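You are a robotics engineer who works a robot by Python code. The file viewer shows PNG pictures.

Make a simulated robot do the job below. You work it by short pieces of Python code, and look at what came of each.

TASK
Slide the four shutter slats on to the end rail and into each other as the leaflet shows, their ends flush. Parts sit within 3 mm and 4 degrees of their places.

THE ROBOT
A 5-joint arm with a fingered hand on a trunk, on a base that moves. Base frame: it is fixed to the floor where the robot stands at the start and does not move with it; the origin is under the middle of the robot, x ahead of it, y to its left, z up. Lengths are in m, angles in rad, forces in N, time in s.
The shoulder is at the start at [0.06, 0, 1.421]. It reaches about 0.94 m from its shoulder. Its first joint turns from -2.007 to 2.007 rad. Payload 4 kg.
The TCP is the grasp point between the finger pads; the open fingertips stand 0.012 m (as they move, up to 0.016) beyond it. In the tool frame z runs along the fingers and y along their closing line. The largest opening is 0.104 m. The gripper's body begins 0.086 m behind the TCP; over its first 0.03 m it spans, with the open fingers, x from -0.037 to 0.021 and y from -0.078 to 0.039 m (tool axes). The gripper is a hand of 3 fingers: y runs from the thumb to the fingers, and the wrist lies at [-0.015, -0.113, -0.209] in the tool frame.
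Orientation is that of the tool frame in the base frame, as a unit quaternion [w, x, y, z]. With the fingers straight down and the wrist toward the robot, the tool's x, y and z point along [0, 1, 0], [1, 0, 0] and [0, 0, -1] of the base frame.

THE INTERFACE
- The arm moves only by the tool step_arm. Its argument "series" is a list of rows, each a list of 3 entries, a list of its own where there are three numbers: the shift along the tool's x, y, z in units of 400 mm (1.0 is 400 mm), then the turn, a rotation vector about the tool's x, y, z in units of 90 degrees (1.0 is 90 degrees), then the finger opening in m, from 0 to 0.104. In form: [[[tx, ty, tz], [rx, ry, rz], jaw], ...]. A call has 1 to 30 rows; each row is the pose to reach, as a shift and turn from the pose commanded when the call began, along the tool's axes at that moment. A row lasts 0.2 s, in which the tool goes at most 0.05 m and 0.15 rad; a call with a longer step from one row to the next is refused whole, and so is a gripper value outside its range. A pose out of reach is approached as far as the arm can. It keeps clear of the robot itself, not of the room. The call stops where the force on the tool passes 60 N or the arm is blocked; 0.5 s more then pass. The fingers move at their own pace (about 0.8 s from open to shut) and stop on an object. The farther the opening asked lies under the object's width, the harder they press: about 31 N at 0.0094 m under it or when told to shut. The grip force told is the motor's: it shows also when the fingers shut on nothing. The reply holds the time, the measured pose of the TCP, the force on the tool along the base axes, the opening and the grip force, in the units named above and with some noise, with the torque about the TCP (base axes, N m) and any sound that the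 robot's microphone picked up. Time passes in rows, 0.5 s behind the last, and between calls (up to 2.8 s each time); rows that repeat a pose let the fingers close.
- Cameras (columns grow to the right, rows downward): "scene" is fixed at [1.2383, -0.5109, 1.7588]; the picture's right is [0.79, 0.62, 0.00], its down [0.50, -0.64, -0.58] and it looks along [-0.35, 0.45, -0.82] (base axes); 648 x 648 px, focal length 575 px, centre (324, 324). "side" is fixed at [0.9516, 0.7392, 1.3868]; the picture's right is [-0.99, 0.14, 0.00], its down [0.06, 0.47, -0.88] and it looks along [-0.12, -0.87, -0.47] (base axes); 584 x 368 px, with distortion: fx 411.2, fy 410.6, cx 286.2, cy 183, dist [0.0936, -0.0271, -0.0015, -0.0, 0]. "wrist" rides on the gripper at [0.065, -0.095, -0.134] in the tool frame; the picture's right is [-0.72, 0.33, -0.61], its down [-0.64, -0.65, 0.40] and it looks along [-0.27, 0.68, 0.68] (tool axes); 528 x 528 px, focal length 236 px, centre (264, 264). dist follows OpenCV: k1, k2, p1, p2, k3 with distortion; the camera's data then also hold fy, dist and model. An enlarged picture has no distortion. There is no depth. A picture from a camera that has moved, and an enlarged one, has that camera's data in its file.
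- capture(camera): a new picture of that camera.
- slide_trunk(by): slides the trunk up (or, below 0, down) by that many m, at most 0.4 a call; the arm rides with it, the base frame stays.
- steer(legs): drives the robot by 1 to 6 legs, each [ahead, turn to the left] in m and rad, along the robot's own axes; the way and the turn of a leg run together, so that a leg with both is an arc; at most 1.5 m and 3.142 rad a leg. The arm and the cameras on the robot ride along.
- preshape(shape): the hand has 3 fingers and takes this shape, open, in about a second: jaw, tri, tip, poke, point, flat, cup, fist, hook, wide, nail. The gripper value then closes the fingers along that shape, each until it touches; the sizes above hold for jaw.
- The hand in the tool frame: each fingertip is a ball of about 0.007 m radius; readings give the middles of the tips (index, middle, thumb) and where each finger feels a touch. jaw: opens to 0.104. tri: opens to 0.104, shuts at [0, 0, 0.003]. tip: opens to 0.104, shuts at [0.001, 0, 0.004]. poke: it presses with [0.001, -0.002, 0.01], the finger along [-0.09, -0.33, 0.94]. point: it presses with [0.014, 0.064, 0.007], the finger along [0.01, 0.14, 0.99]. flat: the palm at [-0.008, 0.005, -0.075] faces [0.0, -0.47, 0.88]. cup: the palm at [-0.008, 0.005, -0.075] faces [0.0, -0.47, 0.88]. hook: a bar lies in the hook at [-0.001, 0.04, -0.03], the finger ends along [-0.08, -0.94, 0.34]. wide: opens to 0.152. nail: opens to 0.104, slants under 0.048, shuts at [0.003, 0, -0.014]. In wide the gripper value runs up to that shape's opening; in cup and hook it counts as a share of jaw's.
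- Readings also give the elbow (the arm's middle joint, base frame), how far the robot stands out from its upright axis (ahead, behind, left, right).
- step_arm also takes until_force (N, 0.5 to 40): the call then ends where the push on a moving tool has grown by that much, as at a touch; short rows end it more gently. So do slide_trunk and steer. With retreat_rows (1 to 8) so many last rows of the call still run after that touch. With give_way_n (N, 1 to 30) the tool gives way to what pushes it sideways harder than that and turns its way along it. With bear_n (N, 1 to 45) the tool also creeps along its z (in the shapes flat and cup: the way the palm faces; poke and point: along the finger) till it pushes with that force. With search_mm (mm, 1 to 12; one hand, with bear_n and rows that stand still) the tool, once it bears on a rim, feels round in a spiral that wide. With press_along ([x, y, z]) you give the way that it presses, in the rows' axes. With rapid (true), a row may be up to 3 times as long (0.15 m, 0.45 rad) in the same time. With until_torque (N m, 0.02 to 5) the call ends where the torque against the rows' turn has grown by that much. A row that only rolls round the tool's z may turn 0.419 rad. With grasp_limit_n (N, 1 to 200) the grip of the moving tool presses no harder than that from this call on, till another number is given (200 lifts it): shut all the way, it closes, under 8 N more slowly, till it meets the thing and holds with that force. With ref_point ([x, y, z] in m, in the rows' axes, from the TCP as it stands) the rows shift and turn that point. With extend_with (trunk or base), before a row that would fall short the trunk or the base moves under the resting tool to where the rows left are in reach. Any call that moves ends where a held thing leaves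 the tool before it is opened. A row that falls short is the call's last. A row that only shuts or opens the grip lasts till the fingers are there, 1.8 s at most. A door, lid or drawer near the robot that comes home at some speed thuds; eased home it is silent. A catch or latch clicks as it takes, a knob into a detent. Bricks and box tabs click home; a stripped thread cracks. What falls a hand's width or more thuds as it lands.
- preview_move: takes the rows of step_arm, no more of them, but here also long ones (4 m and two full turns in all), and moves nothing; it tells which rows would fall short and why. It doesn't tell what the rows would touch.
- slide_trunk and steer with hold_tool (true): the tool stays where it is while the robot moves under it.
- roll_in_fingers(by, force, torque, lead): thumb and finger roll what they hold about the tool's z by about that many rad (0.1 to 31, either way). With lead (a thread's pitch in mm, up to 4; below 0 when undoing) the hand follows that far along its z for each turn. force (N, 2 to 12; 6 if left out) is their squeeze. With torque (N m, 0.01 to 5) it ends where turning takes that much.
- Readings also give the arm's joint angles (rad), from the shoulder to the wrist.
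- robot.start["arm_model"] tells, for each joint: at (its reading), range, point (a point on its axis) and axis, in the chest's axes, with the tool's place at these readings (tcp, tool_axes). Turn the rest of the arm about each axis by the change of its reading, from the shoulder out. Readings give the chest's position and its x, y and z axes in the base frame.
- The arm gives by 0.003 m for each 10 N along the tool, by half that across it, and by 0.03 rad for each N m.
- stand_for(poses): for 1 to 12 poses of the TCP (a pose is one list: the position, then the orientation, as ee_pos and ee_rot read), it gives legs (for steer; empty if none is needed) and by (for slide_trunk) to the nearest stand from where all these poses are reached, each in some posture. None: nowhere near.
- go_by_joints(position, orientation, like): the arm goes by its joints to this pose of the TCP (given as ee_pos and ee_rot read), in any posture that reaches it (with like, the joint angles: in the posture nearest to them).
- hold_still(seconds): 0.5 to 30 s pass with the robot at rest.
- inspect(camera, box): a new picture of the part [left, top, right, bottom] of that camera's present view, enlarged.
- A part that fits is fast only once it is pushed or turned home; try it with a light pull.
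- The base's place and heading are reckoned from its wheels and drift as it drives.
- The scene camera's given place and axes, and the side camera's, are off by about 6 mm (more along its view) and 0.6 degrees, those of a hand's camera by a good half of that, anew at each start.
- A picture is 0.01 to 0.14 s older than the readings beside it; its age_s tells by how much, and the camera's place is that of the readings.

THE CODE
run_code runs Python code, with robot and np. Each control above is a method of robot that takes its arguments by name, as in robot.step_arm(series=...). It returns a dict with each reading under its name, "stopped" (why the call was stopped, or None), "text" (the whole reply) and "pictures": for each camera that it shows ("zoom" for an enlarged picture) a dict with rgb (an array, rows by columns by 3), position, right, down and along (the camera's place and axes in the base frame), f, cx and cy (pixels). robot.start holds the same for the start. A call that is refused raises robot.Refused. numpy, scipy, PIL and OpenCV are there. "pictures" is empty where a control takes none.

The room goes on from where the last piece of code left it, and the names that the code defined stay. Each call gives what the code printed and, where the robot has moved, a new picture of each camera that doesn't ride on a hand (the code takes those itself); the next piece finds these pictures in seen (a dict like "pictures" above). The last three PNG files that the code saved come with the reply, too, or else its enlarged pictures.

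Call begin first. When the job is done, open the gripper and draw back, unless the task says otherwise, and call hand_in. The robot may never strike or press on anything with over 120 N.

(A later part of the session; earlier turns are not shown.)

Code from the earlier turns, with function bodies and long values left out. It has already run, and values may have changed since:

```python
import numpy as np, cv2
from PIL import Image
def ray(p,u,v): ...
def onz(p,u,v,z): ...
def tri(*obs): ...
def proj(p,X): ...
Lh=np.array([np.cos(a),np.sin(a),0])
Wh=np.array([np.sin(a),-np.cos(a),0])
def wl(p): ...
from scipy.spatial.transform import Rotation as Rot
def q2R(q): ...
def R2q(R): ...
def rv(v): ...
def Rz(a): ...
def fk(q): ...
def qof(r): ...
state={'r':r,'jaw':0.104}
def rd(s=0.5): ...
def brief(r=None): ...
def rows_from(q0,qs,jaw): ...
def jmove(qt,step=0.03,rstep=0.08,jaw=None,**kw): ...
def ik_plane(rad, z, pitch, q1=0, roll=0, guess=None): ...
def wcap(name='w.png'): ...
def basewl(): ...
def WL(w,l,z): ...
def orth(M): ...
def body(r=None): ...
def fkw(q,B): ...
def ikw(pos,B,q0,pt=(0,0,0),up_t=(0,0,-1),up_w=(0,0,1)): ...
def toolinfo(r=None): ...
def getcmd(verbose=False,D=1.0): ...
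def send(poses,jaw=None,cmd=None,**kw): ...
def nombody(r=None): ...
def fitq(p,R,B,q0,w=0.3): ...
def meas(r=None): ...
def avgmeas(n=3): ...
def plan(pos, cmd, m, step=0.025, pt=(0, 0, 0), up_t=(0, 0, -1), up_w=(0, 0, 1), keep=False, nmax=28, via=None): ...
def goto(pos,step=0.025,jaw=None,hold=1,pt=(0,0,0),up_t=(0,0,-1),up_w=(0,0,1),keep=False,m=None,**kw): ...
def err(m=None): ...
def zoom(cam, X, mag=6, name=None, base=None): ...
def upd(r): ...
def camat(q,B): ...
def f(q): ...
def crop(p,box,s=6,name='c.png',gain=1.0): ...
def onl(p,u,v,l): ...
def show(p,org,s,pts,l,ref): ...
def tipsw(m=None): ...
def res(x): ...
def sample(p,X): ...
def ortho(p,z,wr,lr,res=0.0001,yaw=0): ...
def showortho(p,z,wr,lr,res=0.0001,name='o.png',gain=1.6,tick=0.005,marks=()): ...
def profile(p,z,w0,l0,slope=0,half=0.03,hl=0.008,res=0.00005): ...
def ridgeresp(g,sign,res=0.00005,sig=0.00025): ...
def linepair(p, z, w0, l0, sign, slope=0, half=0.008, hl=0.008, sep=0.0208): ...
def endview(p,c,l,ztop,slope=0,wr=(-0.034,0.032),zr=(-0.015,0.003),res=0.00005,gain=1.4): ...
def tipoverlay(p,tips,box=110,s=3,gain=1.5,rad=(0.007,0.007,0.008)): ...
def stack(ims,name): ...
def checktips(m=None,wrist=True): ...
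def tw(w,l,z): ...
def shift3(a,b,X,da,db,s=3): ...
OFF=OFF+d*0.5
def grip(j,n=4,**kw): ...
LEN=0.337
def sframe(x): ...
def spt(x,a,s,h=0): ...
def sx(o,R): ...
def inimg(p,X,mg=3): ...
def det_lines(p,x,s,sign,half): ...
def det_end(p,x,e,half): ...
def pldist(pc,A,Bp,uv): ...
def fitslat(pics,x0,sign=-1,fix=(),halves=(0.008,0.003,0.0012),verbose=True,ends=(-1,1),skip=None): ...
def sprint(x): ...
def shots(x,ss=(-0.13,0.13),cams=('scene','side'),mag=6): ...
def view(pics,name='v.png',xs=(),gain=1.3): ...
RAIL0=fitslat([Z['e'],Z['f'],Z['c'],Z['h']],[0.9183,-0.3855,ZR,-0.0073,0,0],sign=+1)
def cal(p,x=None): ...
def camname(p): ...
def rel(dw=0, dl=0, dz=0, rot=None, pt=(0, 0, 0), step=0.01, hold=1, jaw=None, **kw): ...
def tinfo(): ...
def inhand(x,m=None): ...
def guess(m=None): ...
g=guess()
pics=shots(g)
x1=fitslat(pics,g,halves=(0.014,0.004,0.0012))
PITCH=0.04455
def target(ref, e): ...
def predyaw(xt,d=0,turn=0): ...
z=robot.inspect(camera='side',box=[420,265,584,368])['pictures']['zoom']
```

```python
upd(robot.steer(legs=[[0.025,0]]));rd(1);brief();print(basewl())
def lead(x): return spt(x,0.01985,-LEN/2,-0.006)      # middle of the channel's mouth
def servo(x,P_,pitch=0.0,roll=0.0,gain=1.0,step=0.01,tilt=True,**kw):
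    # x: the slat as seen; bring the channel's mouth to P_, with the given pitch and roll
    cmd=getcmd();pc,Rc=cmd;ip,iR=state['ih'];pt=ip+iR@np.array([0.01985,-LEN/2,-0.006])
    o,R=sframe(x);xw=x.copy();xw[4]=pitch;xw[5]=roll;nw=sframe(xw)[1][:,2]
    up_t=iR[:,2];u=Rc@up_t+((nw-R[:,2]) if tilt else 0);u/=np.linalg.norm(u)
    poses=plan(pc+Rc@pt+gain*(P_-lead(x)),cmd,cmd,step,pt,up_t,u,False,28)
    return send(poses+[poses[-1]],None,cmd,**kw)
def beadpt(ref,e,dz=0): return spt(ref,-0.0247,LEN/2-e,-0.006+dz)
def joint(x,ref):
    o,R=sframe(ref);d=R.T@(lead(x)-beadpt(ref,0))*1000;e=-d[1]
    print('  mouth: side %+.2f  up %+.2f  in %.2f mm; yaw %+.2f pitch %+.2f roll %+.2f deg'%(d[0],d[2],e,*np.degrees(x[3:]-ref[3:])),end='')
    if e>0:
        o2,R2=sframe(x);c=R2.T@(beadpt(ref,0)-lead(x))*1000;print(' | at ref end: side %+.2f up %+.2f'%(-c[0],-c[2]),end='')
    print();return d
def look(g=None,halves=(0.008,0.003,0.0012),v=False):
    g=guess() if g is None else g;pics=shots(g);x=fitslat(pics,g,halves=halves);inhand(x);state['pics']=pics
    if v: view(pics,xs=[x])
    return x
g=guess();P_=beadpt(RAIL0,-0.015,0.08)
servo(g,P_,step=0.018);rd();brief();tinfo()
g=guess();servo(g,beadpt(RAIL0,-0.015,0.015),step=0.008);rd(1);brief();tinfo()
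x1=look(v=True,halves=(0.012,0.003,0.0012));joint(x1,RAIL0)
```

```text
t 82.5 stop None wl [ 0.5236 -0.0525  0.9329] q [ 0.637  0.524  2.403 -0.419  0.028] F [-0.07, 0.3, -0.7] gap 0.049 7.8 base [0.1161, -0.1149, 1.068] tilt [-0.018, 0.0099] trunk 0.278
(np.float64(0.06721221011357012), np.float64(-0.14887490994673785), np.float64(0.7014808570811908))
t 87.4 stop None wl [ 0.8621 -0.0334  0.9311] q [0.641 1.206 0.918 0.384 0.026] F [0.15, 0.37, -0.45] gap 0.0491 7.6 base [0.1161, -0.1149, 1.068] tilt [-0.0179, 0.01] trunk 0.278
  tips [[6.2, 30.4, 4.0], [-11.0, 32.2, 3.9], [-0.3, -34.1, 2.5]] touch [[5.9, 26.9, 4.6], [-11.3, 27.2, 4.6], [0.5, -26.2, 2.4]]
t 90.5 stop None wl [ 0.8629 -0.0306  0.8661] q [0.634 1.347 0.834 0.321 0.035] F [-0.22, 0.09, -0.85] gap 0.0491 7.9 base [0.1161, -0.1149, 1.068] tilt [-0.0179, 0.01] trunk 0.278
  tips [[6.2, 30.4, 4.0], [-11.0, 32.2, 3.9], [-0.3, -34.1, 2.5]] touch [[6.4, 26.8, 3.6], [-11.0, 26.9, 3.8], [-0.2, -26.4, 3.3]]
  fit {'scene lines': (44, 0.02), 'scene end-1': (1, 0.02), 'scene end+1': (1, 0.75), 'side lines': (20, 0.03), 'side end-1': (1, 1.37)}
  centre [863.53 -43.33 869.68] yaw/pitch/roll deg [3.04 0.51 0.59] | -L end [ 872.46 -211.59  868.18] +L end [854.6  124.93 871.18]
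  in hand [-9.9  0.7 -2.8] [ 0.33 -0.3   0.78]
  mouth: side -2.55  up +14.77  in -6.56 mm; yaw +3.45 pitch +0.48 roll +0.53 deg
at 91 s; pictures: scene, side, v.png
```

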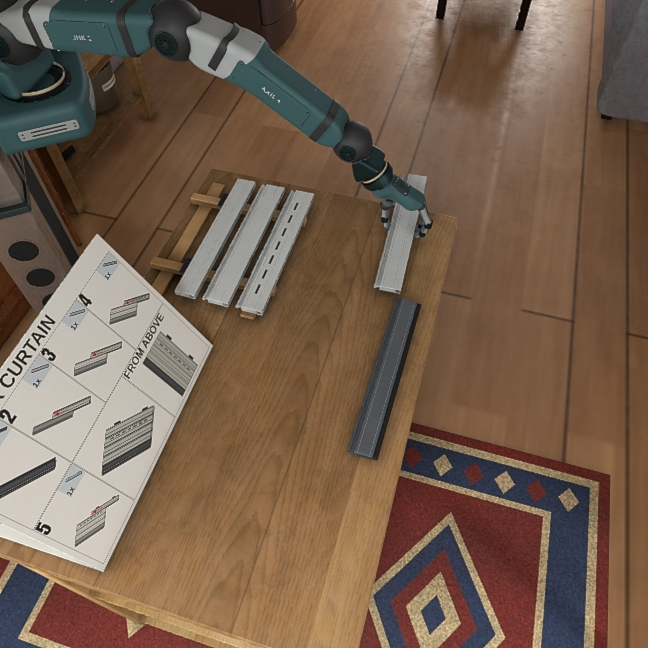

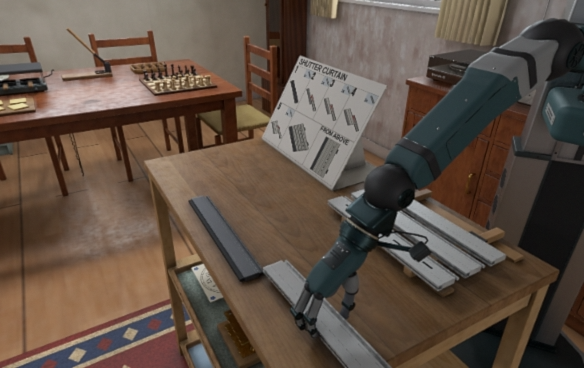

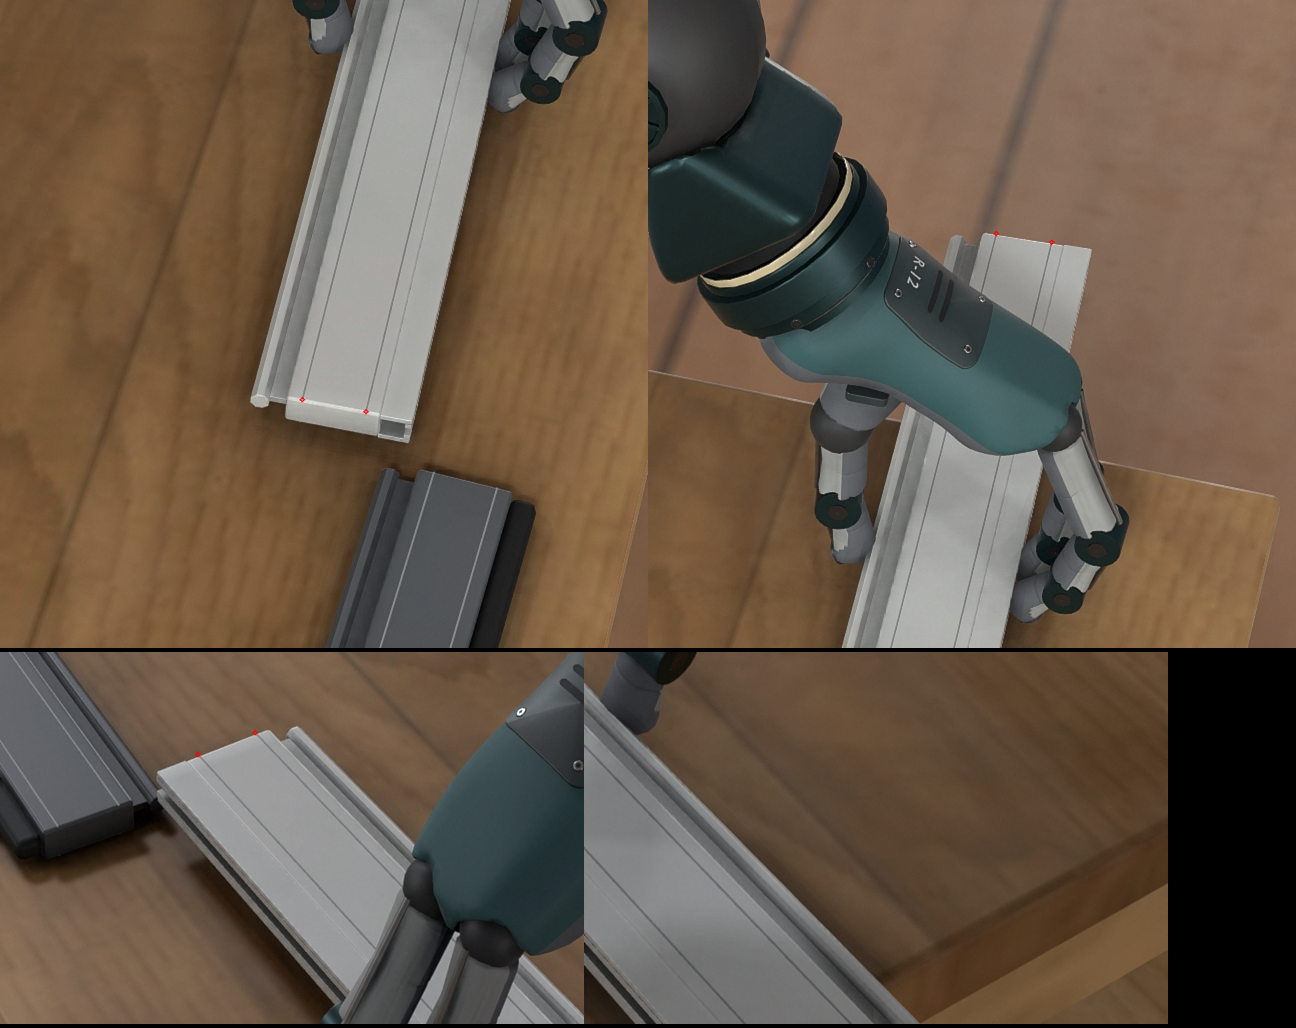

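```python
def setih(x,ip=None):
    # keep the slat's place in the fingers, put the rest down to the base's drift
    global OFF
    p,R=meas();o,Rs=sframe(x)
    if ip is not None: state['ip']=np.array(ip)
    OFF=o-p-R@state['ip'];state['ih']=(state['ip'],R.T@Rs)
def look(g=None,halves=(0.008,0.003,0.0012),v=False,verbose=True,ss=(-0.13,0.13)):
    g=guess() if g is None else g;pics=shots(g,ss=ss);x=fitslat(pics,g,halves=halves,verbose=verbose);setih(x);state['pics']=pics
    if v: view(pics,xs=[x])
    return x
setih(x1,[-0.0025,0.0016,-0.0021]);print(wl(OFF))
servo(x1,beadpt(RAIL0,-0.008,0.004),pitch=np.radians(0.5),step=0.003);rd(1);brief()
x1=look();joint(x1,RAIL0)
servo(x1,beadpt(RAIL0,-0.006,0.0015),pitch=np.radians(0.5),step=0.002);rd(1);brief();tinfo()
x1=look();joint(x1,RAIL0);print(wl(OFF))
```

```text
[-0.001  -0.0103  0.0015]
t 92.7 stop None wl [ 0.8664 -0.0281  0.8545] q [0.632 1.393 0.77  0.354 0.037] F [0.06, 0.13, -0.83] gap 0.0491 7.4 base [0.1161, -0.1149, 1.068] tilt [-0.0179, 0.01] trunk 0.278
  fit {'scene lines': (44, 0.01), 'scene end-1': (1, 0.03), 'scene end+1': (1, 0.43), 'side lines': (18, 0.04), 'side end-1': (1, 1.0)}
  centre [865.37 -41.35 858.75] yaw/pitch/roll deg [ 3.14  0.51 -0.18] | -L end [ 874.6  -209.59  857.26] +L end [856.14 126.89 860.23]
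  mouth: side -0.52  up +3.58  in -8.60 mm; yaw +3.55 pitch +0.48 roll -0.24 deg
t 94.3 stop None wl [ 0.8656 -0.0302  0.8535] q [0.634 1.395 0.773 0.342 0.033] F [-0.36, -0.08, -0.6] gap 0.0491 8.2 base [0.1161, -0.1149, 1.068] tilt [-0.0179, 0.01] trunk 0.278
  tips [[6.2, 30.4, 4.0], [-11.0, 32.2, 3.9], [-0.3, -34.1, 2.5]] touch [[6.4, 27.0, 2.8], [-11.5, 27.1, 3.4], [-0.8, -26.9, 3.0]]
  fit {'scene lines': (44, 0.03), 'scene end-1': (1, 0.03), 'scene end+1': (1, 0.43), 'side lines': (18, 0.03), 'side end-1': (1, 1.0)}
  centre [866.29 -43.18 857.36] yaw/pitch/roll deg [3.16 0.4  0.21] | -L end [ 875.58 -211.42  856.17] +L end [857.   125.06 858.55]
  mouth: side +0.51  up +2.62  in -6.77 mm; yaw +3.57 pitch +0.38 roll +0.15 deg
[-0.001  -0.0105  0.0018]
at 94 s; pictures: scene, side, 286_zoom.png, 287_zoom.png, 288_zoom.png
```

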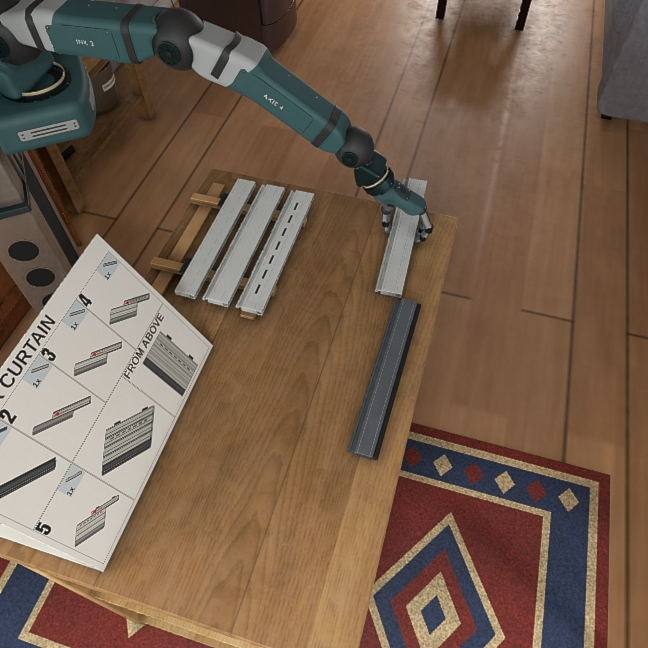

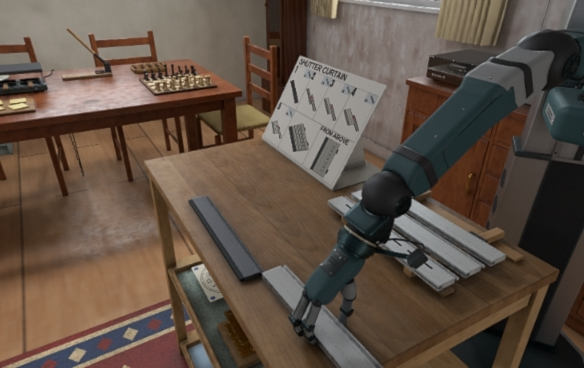

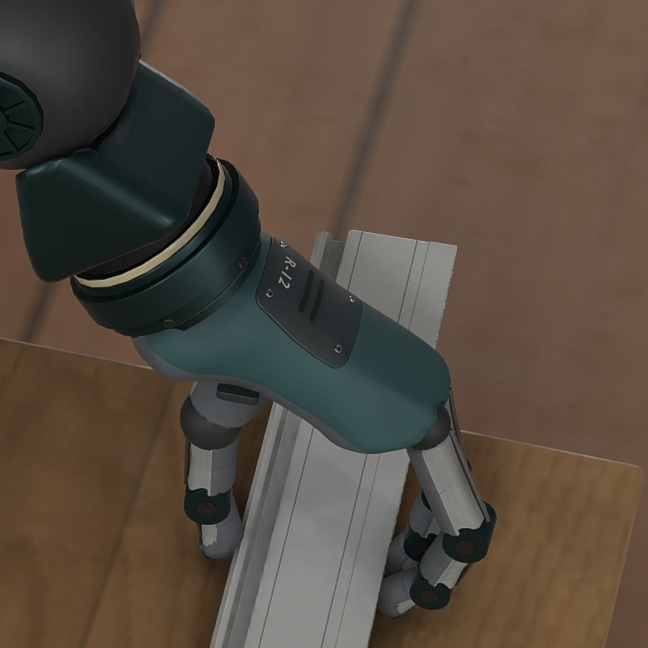

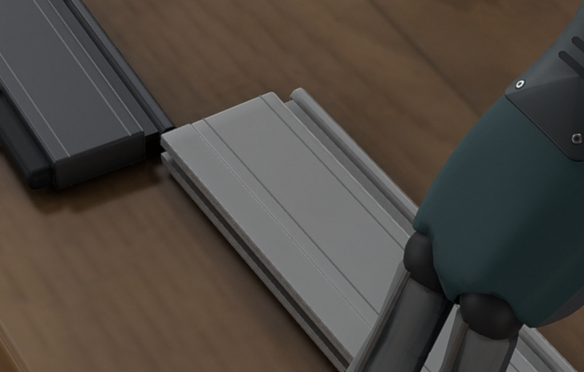

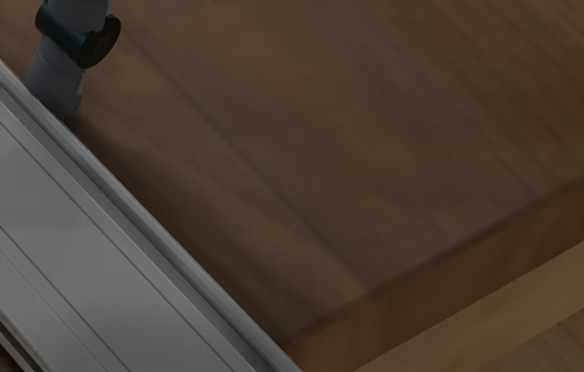

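```python
def cmd0():
    pc,Rc=getcmd();B=nombody();q,res=fitq(pc,Rc,B,qof(state['r']));state['infeas']=res
    return fkw(q,B) if np.abs(res).max()<0.001 else (pc,Rc)
def servo(x,P_,pitch=0.0,roll=0.0,gain=1.0,step=0.01,tilt=True,**kw):
    cmd=cmd0();pc,Rc=cmd;ip,iR=state['ih'];pt=ip+iR@np.array([0.01985,-LEN/2,-0.006])
    o,R=sframe(x);xw=x.copy();xw[4]=pitch;xw[5]=roll;nw=sframe(xw)[1][:,2]
    up_t=iR[:,2];u=Rc@up_t+((nw-R[:,2]) if tilt else 0);u/=np.linalg.norm(u)
    poses=plan(pc+Rc@pt+gain*(P_-lead(x)),cmd,cmd,step,pt,up_t,u,False,28)
    return send(poses+[poses[-1]],None,cmd,**kw)
def rel(dw=0,dl=0,dz=0,rot=None,pt=(0,0,0),step=0.01,hold=1,jaw=None,**kw):
    cmd=cmd0();pc,Rc=cmd;pt=np.array(pt,float);up_t=Rc.T@np.array([0,0,1.])
    up_w=np.array([0,0,1.]) if rot is None else rv(rot[0]*Wh+rot[1]*Lh)@np.array([0,0,1.])
    poses=plan(pc+Rc@pt+WL(dw,dl,dz)/1000,cmd,cmd,step,pt,up_t,up_w,False,29-hold)
    return send(poses+[poses[-1]]*hold,jaw,cmd,**kw)
servo(x1,beadpt(RAIL0,-0.005,0.0003),pitch=np.radians(0.5),step=0.001);rd(1);brief();print(state['infeas'])
x1=look();joint(x1,RAIL0);tinfo()
```

```text
t 96.2 stop None wl [ 0.8675 -0.0321  0.8518] q [0.637 1.403 0.757 0.351 0.04 ] F [0.09, -0.18, -0.49] gap 0.049 7.6 base [0.1161, -0.1149, 1.068] tilt [-0.0179, 0.01] trunk 0.278
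[-0.  0. -0. -0. -0.  0.]
  fit {'scene lines': (44, 0.02), 'scene end-1': (1, 0.11), 'scene end+1': (1, 1.49), 'side lines': (18, 0.05), 'side end-1': (1, 0.57)}
  centre [866.96 -44.16 856.12] yaw/pitch/roll deg [2.16 0.87 0.29] | -L end [ 873.31 -212.52  853.56] +L end [860.6  124.21 858.67]
  mouth: side -1.73  up +0.04  in -5.36 mm; yaw +2.57 pitch +0.84 roll +0.23 deg
  tips [[7.2, 30.8, 5.1], [-11.0, 32.2, 3.9], [1.6, -33.1, 2.6]] touch [[7.4, 27.0, 4.2], [-10.8, 27.4, 3.4], [0.9, -27.6, 2.7]]
at 96 s; pictures: scene, side, 297_zoom.png, 298_zoom.png, 299_zoom.png
```

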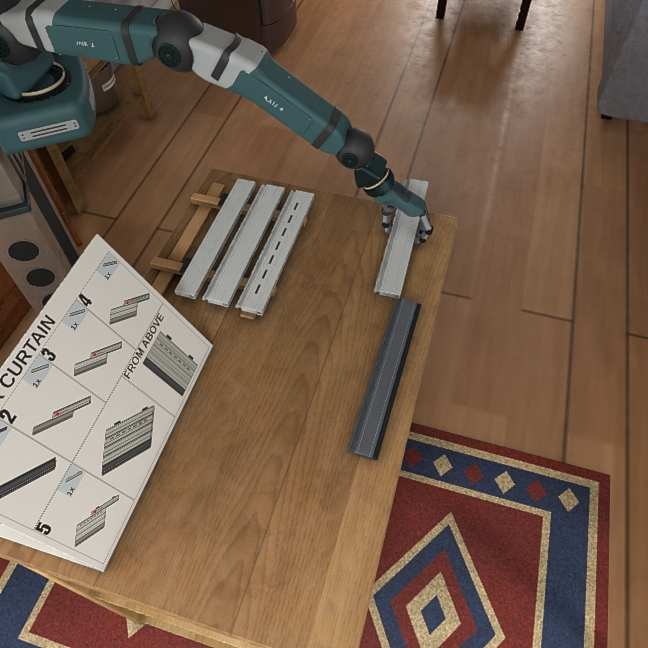

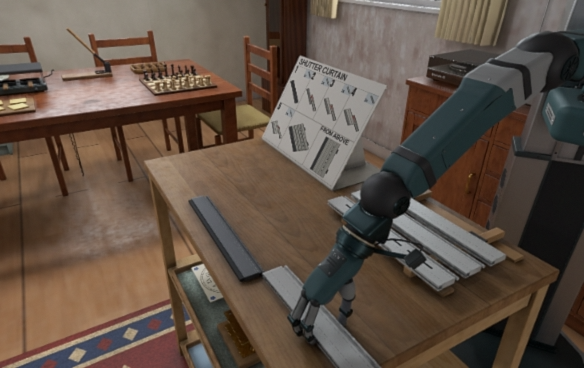

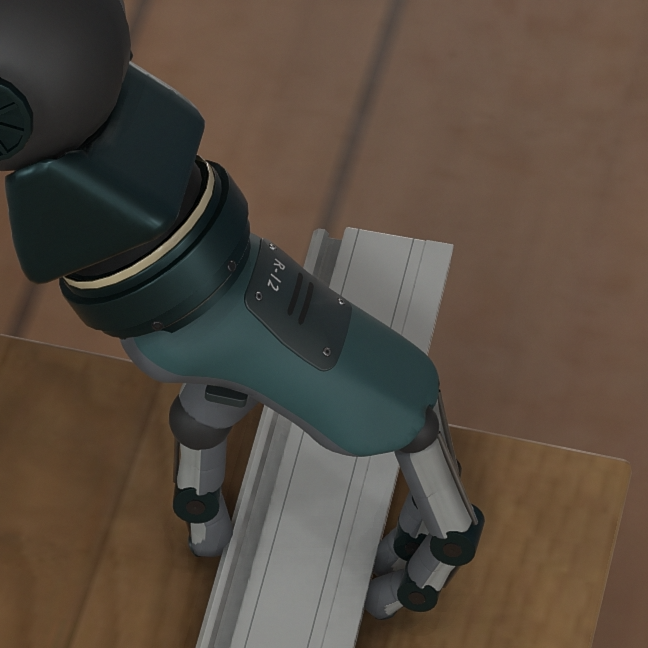

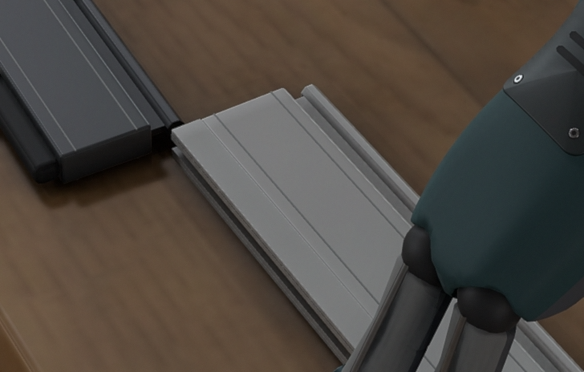

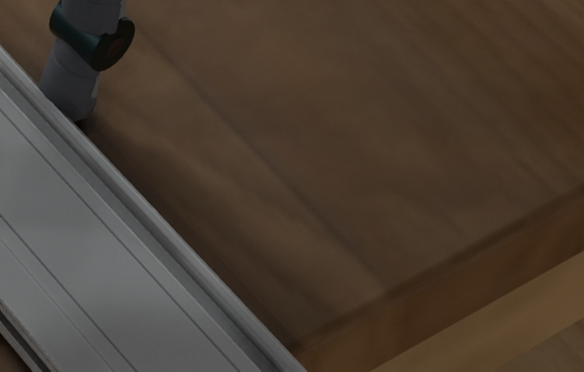

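```python
def axisinfo(x):pass
servo(x1,beadpt(RAIL0,-0.003,0.0004),tilt=False,step=0.001);rd(0.5);brief()
x1=look(verbose=False);joint(x1,RAIL0);tinfo()
servo(x1,beadpt(RAIL0,-0.0015,0.0003),tilt=False,step=0.001);rd(0.5);brief()
x1=look(verbose=False);joint(x1,RAIL0);tinfo()
```

```text
t 97.7 stop None wl [ 0.8682 -0.035   0.8521] q [0.641 1.414 0.737 0.363 0.037] F [-0.07, -0.06, -0.88] gap 0.0492 7.9 base [0.1161, -0.1149, 1.068] tilt [-0.0179, 0.01] trunk 0.278
  mouth: side +0.81  up +0.00  in -2.26 mm; yaw +2.64 pitch +0.89 roll -0.39 deg
  tips [[7.2, 30.8, 5.1], [-11.0, 32.2, 3.9], [1.6, -33.1, 2.6]] touch [[7.0, 27.2, 2.7], [-11.0, 27.1, 4.0], [1.1, -27.1, 2.9]]
t 98.9 stop None wl [ 0.8685 -0.0349  0.8534] q [0.642 1.408 0.747 0.358 0.035] F [-0.17, 0.08, -0.82] gap 0.0492 7.9 base [0.1161, -0.1149, 1.068] tilt [-0.0179, 0.01] trunk 0.278
  mouth: side -0.07  up -0.01  in -1.45 mm; yaw +2.63 pitch +1.15 roll -0.40 deg
  tips [[7.2, 30.8, 5.1], [-11.0, 32.2, 3.9], [1.6, -33.1, 2.6]] touch [[6.4, 27.4, 3.2], [-10.8, 27.0, 4.3], [1.0, -27.2, 3.3]]
at 99 s; pictures: scene, side, 318_zoom.png, 319_zoom.png, 320_zoom.png
```

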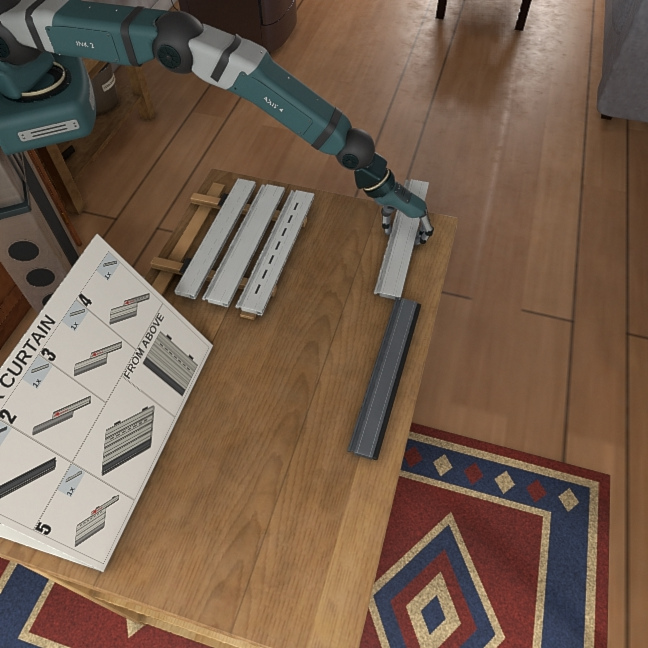

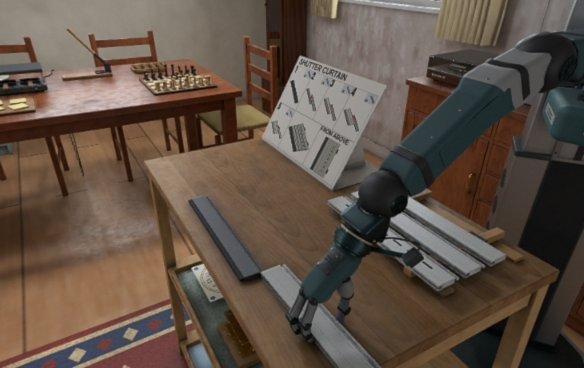

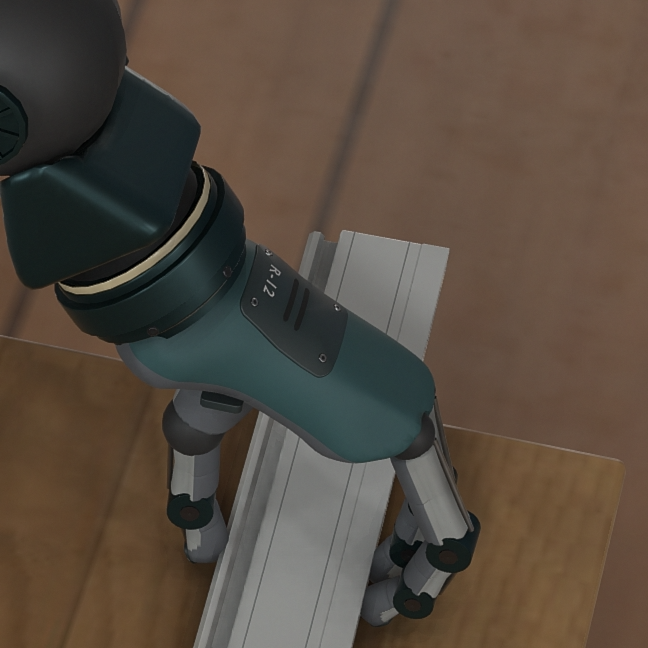

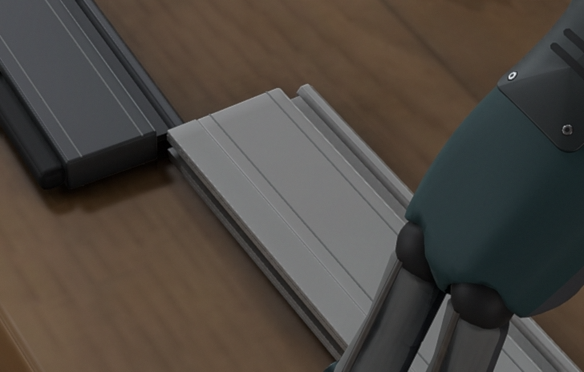

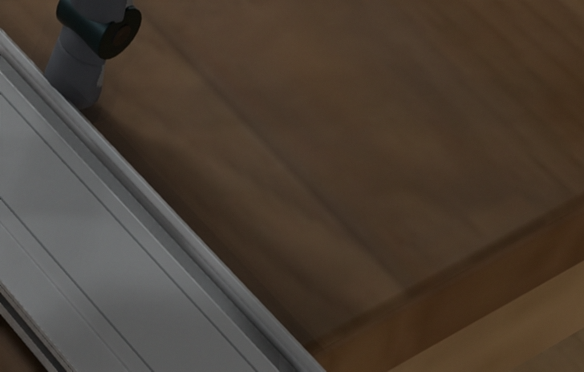

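```python
def lookref(ref,sign,verbose=False,ss=(-0.13,0.11)):
    pics=shots(ref,ss=ss);x=fitslat(pics,ref,sign=sign,halves=(0.006,0.0012),verbose=verbose)
    print('  ref moved mm',np.round((x[:3]-ref[:3])*1000,2),'deg',np.round(np.degrees(x[3:]-ref[3:]),2));return x
def closeup(X,name='cu.png'):
    a=zoom('scene',X);b=zoom('side',X);ims=[]
    for p in (a,b):
        u,v=proj(cal(p),X).astype(int);l=max(0,u-110);t=max(0,v-90)
        ims.append(crop(p,[l,t,l+220,t+180],3,None,1.5))
    h=max(i.shape[0] for i in ims);Image.fromarray(np.hstack([np.pad(i,((0,h-i.shape[0]),(0,4),(0,0))) for i in ims])).save(name)
servo(x1,beadpt(RAIL0,0.0035,-0.0002),tilt=False,step=0.001);rd(0.5);brief()
x1=look(verbose=False);RAIL=lookref(RAIL0,+1);joint(x1,RAIL);closeup(beadpt(RAIL,0))
```

```text
t 100.8 stop None wl [ 0.869  -0.042   0.8515] q [0.649 1.415 0.731 0.372 0.035] F [0.0, 0.0, -0.93] gap 0.0492 8.2 base [0.1161, -0.1149, 1.068] tilt [-0.0179, 0.01] trunk 0.278
  ref moved mm [-0.01 -0.04  0.09] deg [-0. -0. -0.]
  mouth: side -0.59  up +0.14  in 4.52 mm; yaw +2.29 pitch +0.86 roll -0.74 deg | at ref end: side -0.77 up +0.20
at 101 s; pictures: scene, side, cu.png
```

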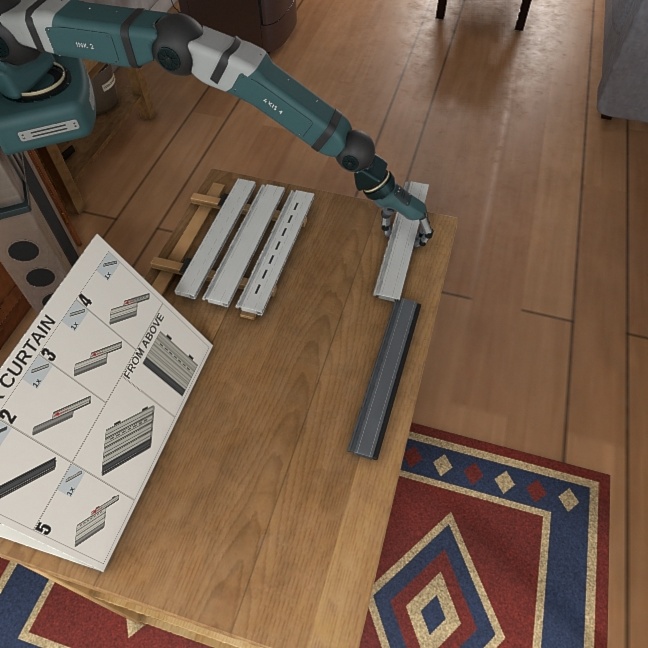

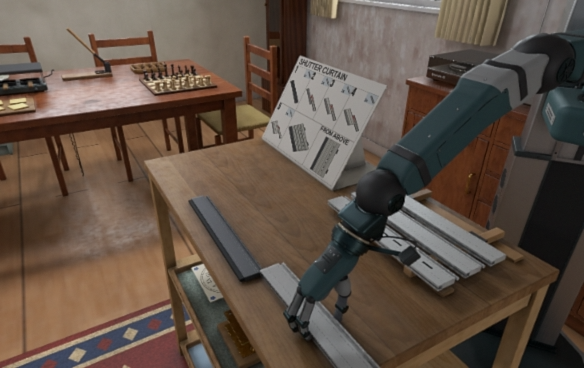

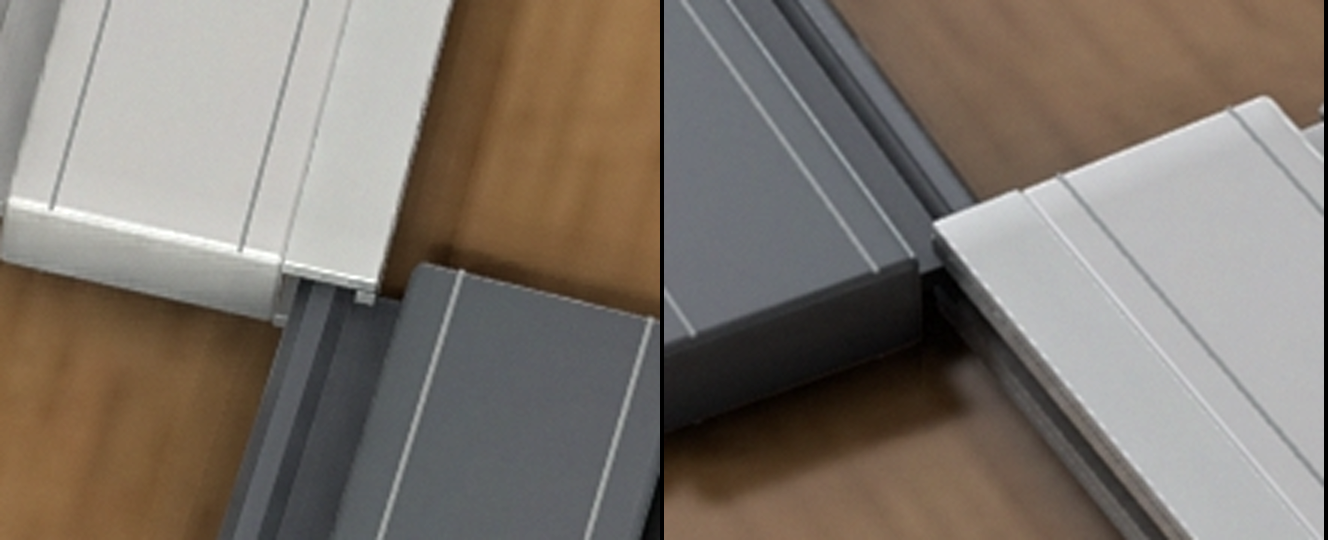

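```python
def advance(x,ref,e,sign,dz=0.0,roll=None):
    yaw_next=(x[3]-ref[3])-(e+joint0(x,ref))/0.78
    P_=spt(ref,-0.0247+e*yaw_next/2,LEN/2-e,-0.006+dz)
    if roll is None: servo(x,P_,tilt=False,step=0.0015,until_force=6)
    else: servo(x,P_,pitch=x[4],roll=roll,step=0.0015,until_force=6)
    rd(0.5);brief()
    x=look(verbose=False);ref=lookref(ref,sign);joint(x,ref);return x,ref
def joint0(x,ref):
    o,R=sframe(ref);return (R.T@(lead(x)-beadpt(ref,0)))[1]
x1,RAIL=advance(x1,RAIL,0.014,+1,roll=np.radians(-0.2))
x1,RAIL=advance(x1,RAIL,0.026,+1)
closeup(beadpt(RAIL,0.01))
```

```text
t 103.1 stop None wl [ 0.8709 -0.0495  0.8521] q [0.66  1.417 0.73  0.361 0.033] F [0.28, 0.22, -0.74] gap 0.0492 8.8 base [0.1161, -0.1149, 1.068] tilt [-0.0179, 0.01] trunk 0.278
  ref moved mm [ 0.   -0.03  0.  ] deg [-0.  0.  0.]
  mouth: side +0.96  up +0.01  in 13.44 mm; yaw +1.92 pitch +1.12 roll +0.15 deg | at ref end: side +0.51 up +0.27
t 106.1 stop None wl [ 0.874  -0.0637  0.8521] q [0.677 1.433 0.703 0.374 0.033] F [-0.39, 0.26, -0.51] gap 0.0492 8.1 base [0.1161, -0.1149, 1.068] tilt [-0.018, 0.01] trunk 0.278
  ref moved mm [ 0.02 -0.06  0.08] deg [-0.01  0.01  0.  ]
  mouth: side +0.90  up -0.01  in 26.36 mm; yaw +1.11 pitch +0.70 roll +0.30 deg | at ref end: side +0.39 up +0.31
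at 106 s; pictures: scene, side, cu.png
```

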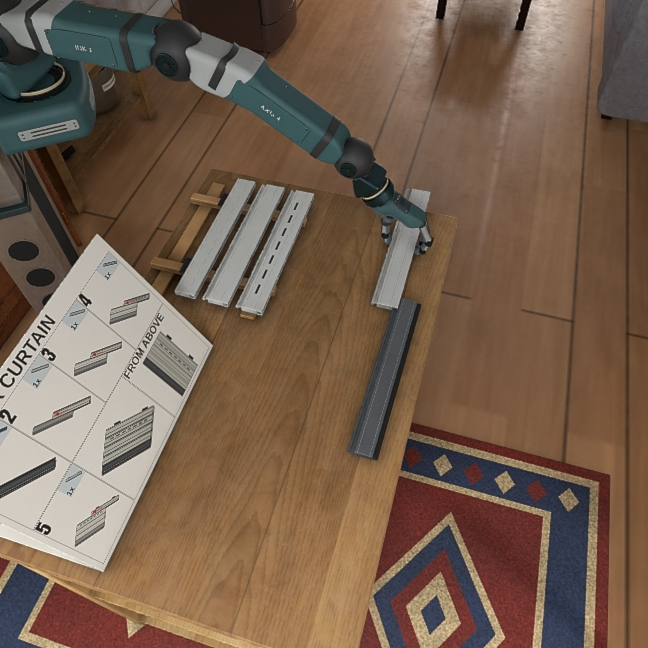

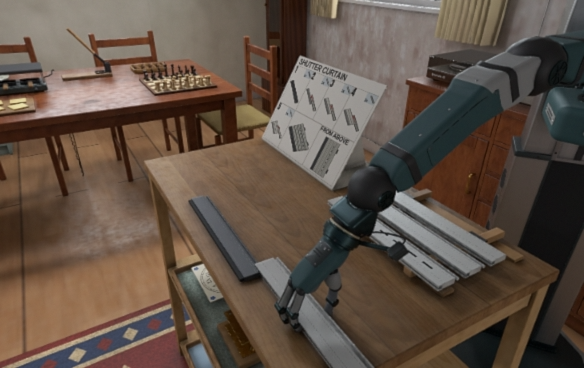

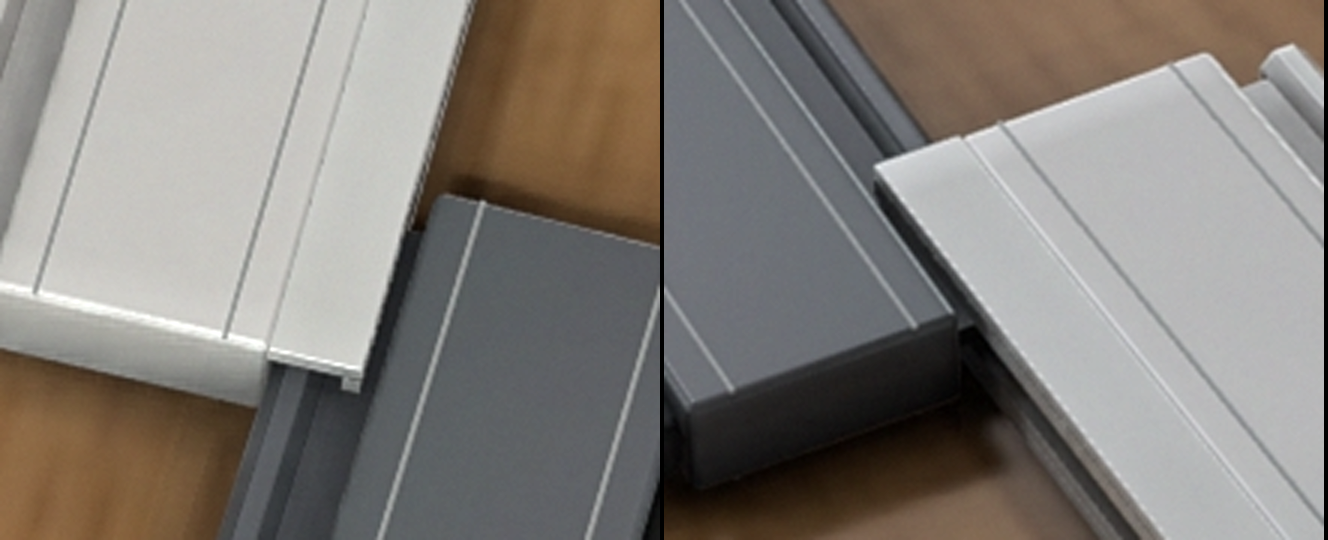

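```python
x1,RAIL=advance(x1,RAIL,0.045,+1,dz=-0.0002)
def release():
    g0=state['r']['finger_gap']
    js=list(np.linspace(0.048,0.066,7))
    r=upd(robot.step_arm(series=[[[0,0,0],[0,0,0],float(j)] for j in js]));state['jaw']=js[-1];brief();tinfo()
release()
rel(0,0,35,step=0.006);rd();brief()
g=x1.copy();g[2]=RAIL[2];g[4:]=0
x1=fitslat(shots(g),g);RAIL=lookref(RAIL,+1);joint(x1,RAIL)
```

```text
t 109.7 stop None wl [ 0.8739 -0.0803  0.8518] q [0.7   1.438 0.691 0.379 0.031] F [0.55, 0.7, 1.08] gap 0.0493 8.0 base [0.1161, -0.1149, 1.068] tilt [-0.018, 0.0099] trunk 0.278
  ref moved mm [-0.65 -0.04 -0.01] deg [ 0.2  -0.    0.01]
  mouth: side -1.62  up +0.03  in 44.45 mm; yaw -0.87 pitch +0.66 roll +0.30 deg | at ref end: side -0.95 up +0.54
t 111.8 stop None wl [ 0.8739 -0.0808  0.8522] q [0.7   1.438 0.695 0.375 0.03 ] F [0.16, 0.09, 0.84] gap 0.0676 0.0 base [0.1161, -0.1149, 1.068] tilt [-0.0182, 0.0098] trunk 0.278
  tips [[5.0, 39.5, 4.0], [-11.5, 43.0, 3.7], [-0.2, -40.9, 3.1]] touch [None, [-10.3, 43.5, 11.5], None]
t 113.9 stop None wl [ 0.8767 -0.0788  0.8857] q [0.7   1.36  0.749 0.4   0.031] F [0.06, -0.29, 0.05] gap 0.0663 0.0 base [0.1161, -0.1149, 1.068] tilt [-0.018, 0.0099] trunk 0.278
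  fit {'scene lines': (42, 0.03), 'scene end-1': (1, 0.0), 'scene end+1': (1, 0.39), 'side lines': (20, 0.06), 'side end-1': (1, 1.05)}
  centre [875.06 -93.25 853.75] yaw/pitch/roll deg [-0.91  0.04  0.14] | -L end [ 872.39 -261.73  853.64] +L end [877.72  75.23 853.86]
  ref moved mm [-0.01  0.05 -0.02] deg [ 0.   -0.01  0.02]
  mouth: side -1.23  up -0.05  in 44.79 mm; yaw -0.69 pitch +0.00 roll +0.04 deg | at ref end: side -0.68 up -0.04
at 114 s; pictures: scene, side, 396_zoom.png, 397_zoom.png, 398_zoom.png
```

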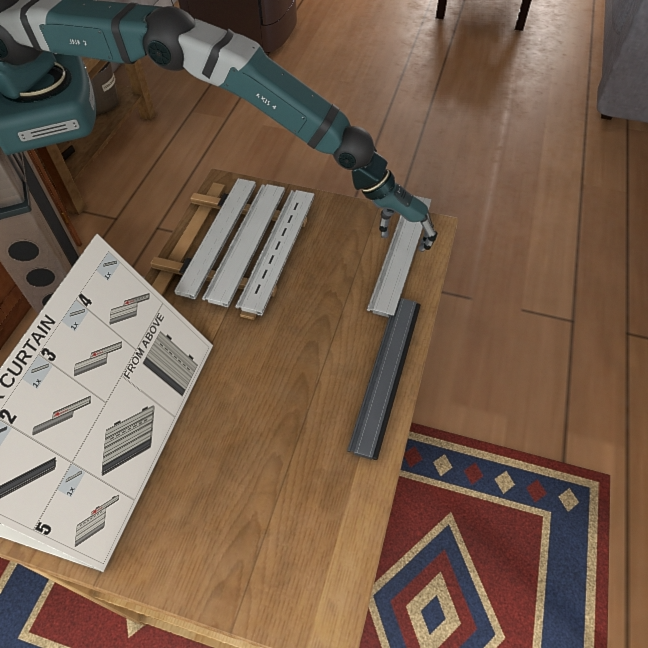

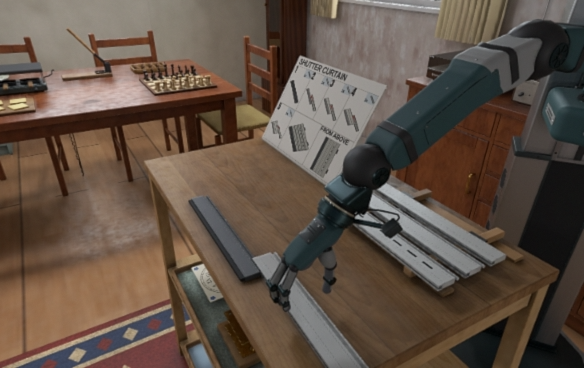

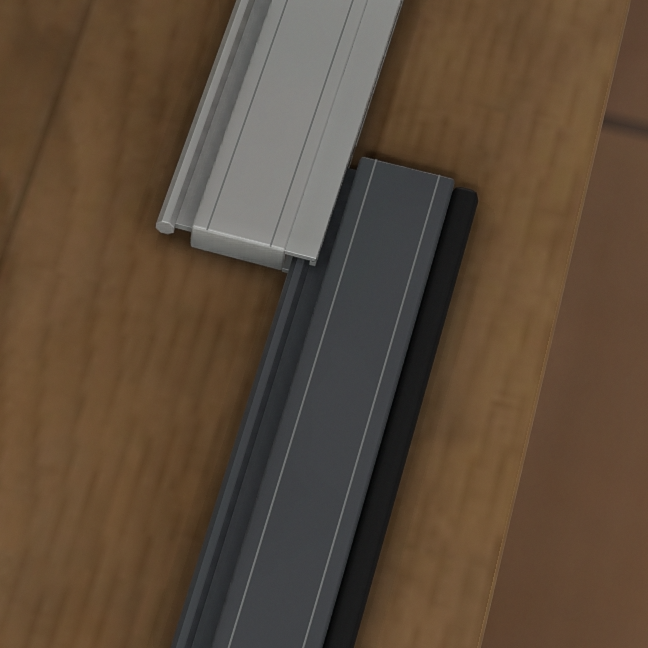

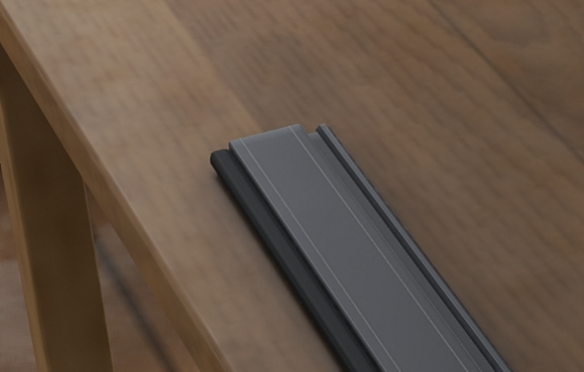

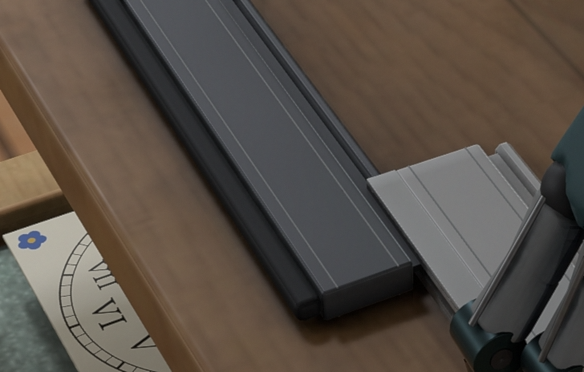

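```python
rel(0,0,40,step=0.01)
r=upd(robot.preshape(shape='poke'));print(r['text'])
```

```text
time_s: 116.9
ee_pos: [0.8453, 0.2401, 0.9257]
ee_rot: [-0.002, 0.576, 0.817, 0.001]
force: [-0.1, -0.1, -0.1]
wrist_torque: [0.0, 0.01, -0.01]
finger_gap: 0.0
grasp_force: 0.0
shape: poke
fingertips: [[0.0014, 0.0076, 0.0044], [-0.0093, -0.0026, -0.0419], [0.0121, 0.0009, -0.0375]]
joint angles: [0.7, 1.267, 0.0, 0.813, 0.0, 0.428, 0.031]
elbow: [0.4575, 0.0581, 1.2638]
trunk travel left (down, up): [-0.712, 0.278]
robot x, y, heading: [0.1161, -0.1149, 1.068]
stands out: [0.705, 0.286, 0.33, 0.513]
chest position: [0.0949, -0.1037, 1.2006]
chest axes: [[0.4816, 0.8764, 0.0], [-0.8762, 0.4815, -0.0205], [-0.018, 0.0099, 0.9998]]
at 117 s; pictures: scene, side
```

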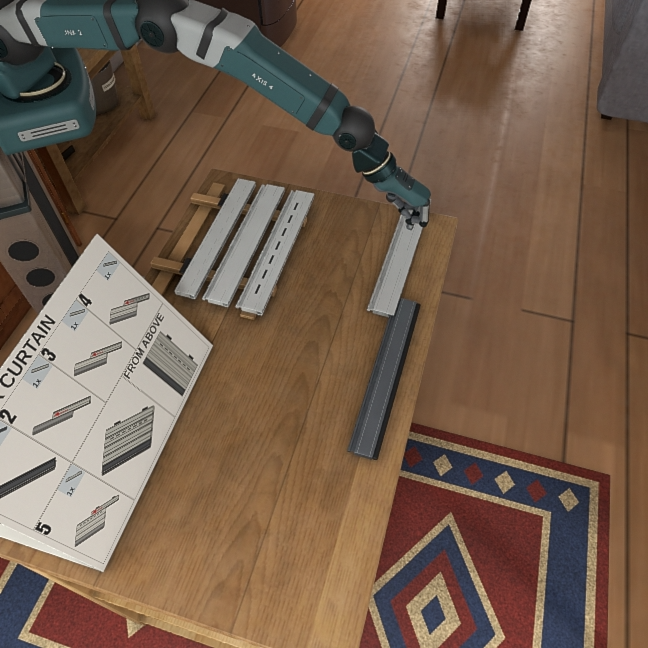

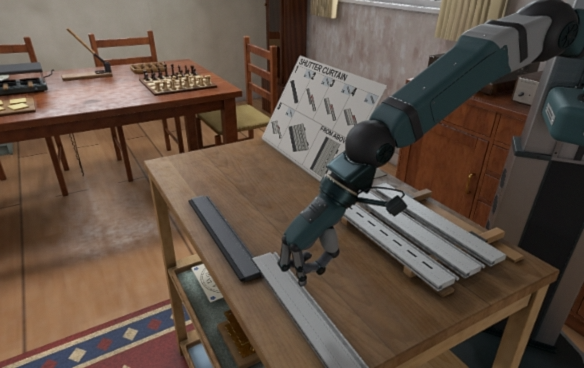

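```python
grip(0.104,n=5);tinfo();brief()
grip(0.0,n=5);tinfo();brief()
rd(1);tinfo()
```

```text
tips [[2.9, -0.3, 2.8], [-9.2, -3.7, -47.3], [5.8, -2.6, -40.1]] touch []
t 118.1 stop None wl [ 0.8752 -0.0789  0.9257] q [0.7   1.269 0.812 0.428 0.031] F [0.05, 0.18, -0.07] gap 0.0 0.0 base [0.1161, -0.1149, 1.068] tilt [-0.018, 0.0099] trunk 0.278
  tips [[2.9, -0.3, 2.8], [-9.2, -3.7, -47.3], [5.8, -2.6, -40.1]] touch []
t 119.3 stop None wl [ 0.8752 -0.0788  0.9257] q [0.7   1.269 0.812 0.428 0.031] F [0.1, 0.15, 0.0] gap 0.0 0.0 base [0.1161, -0.1149, 1.068] tilt [-0.018, 0.0099] trunk 0.278
  tips [[2.9, -0.3, 2.8], [-9.2, -3.7, -47.3], [5.8, -2.6, -40.1]] touch []
at 120 s; pictures: scene, side
```

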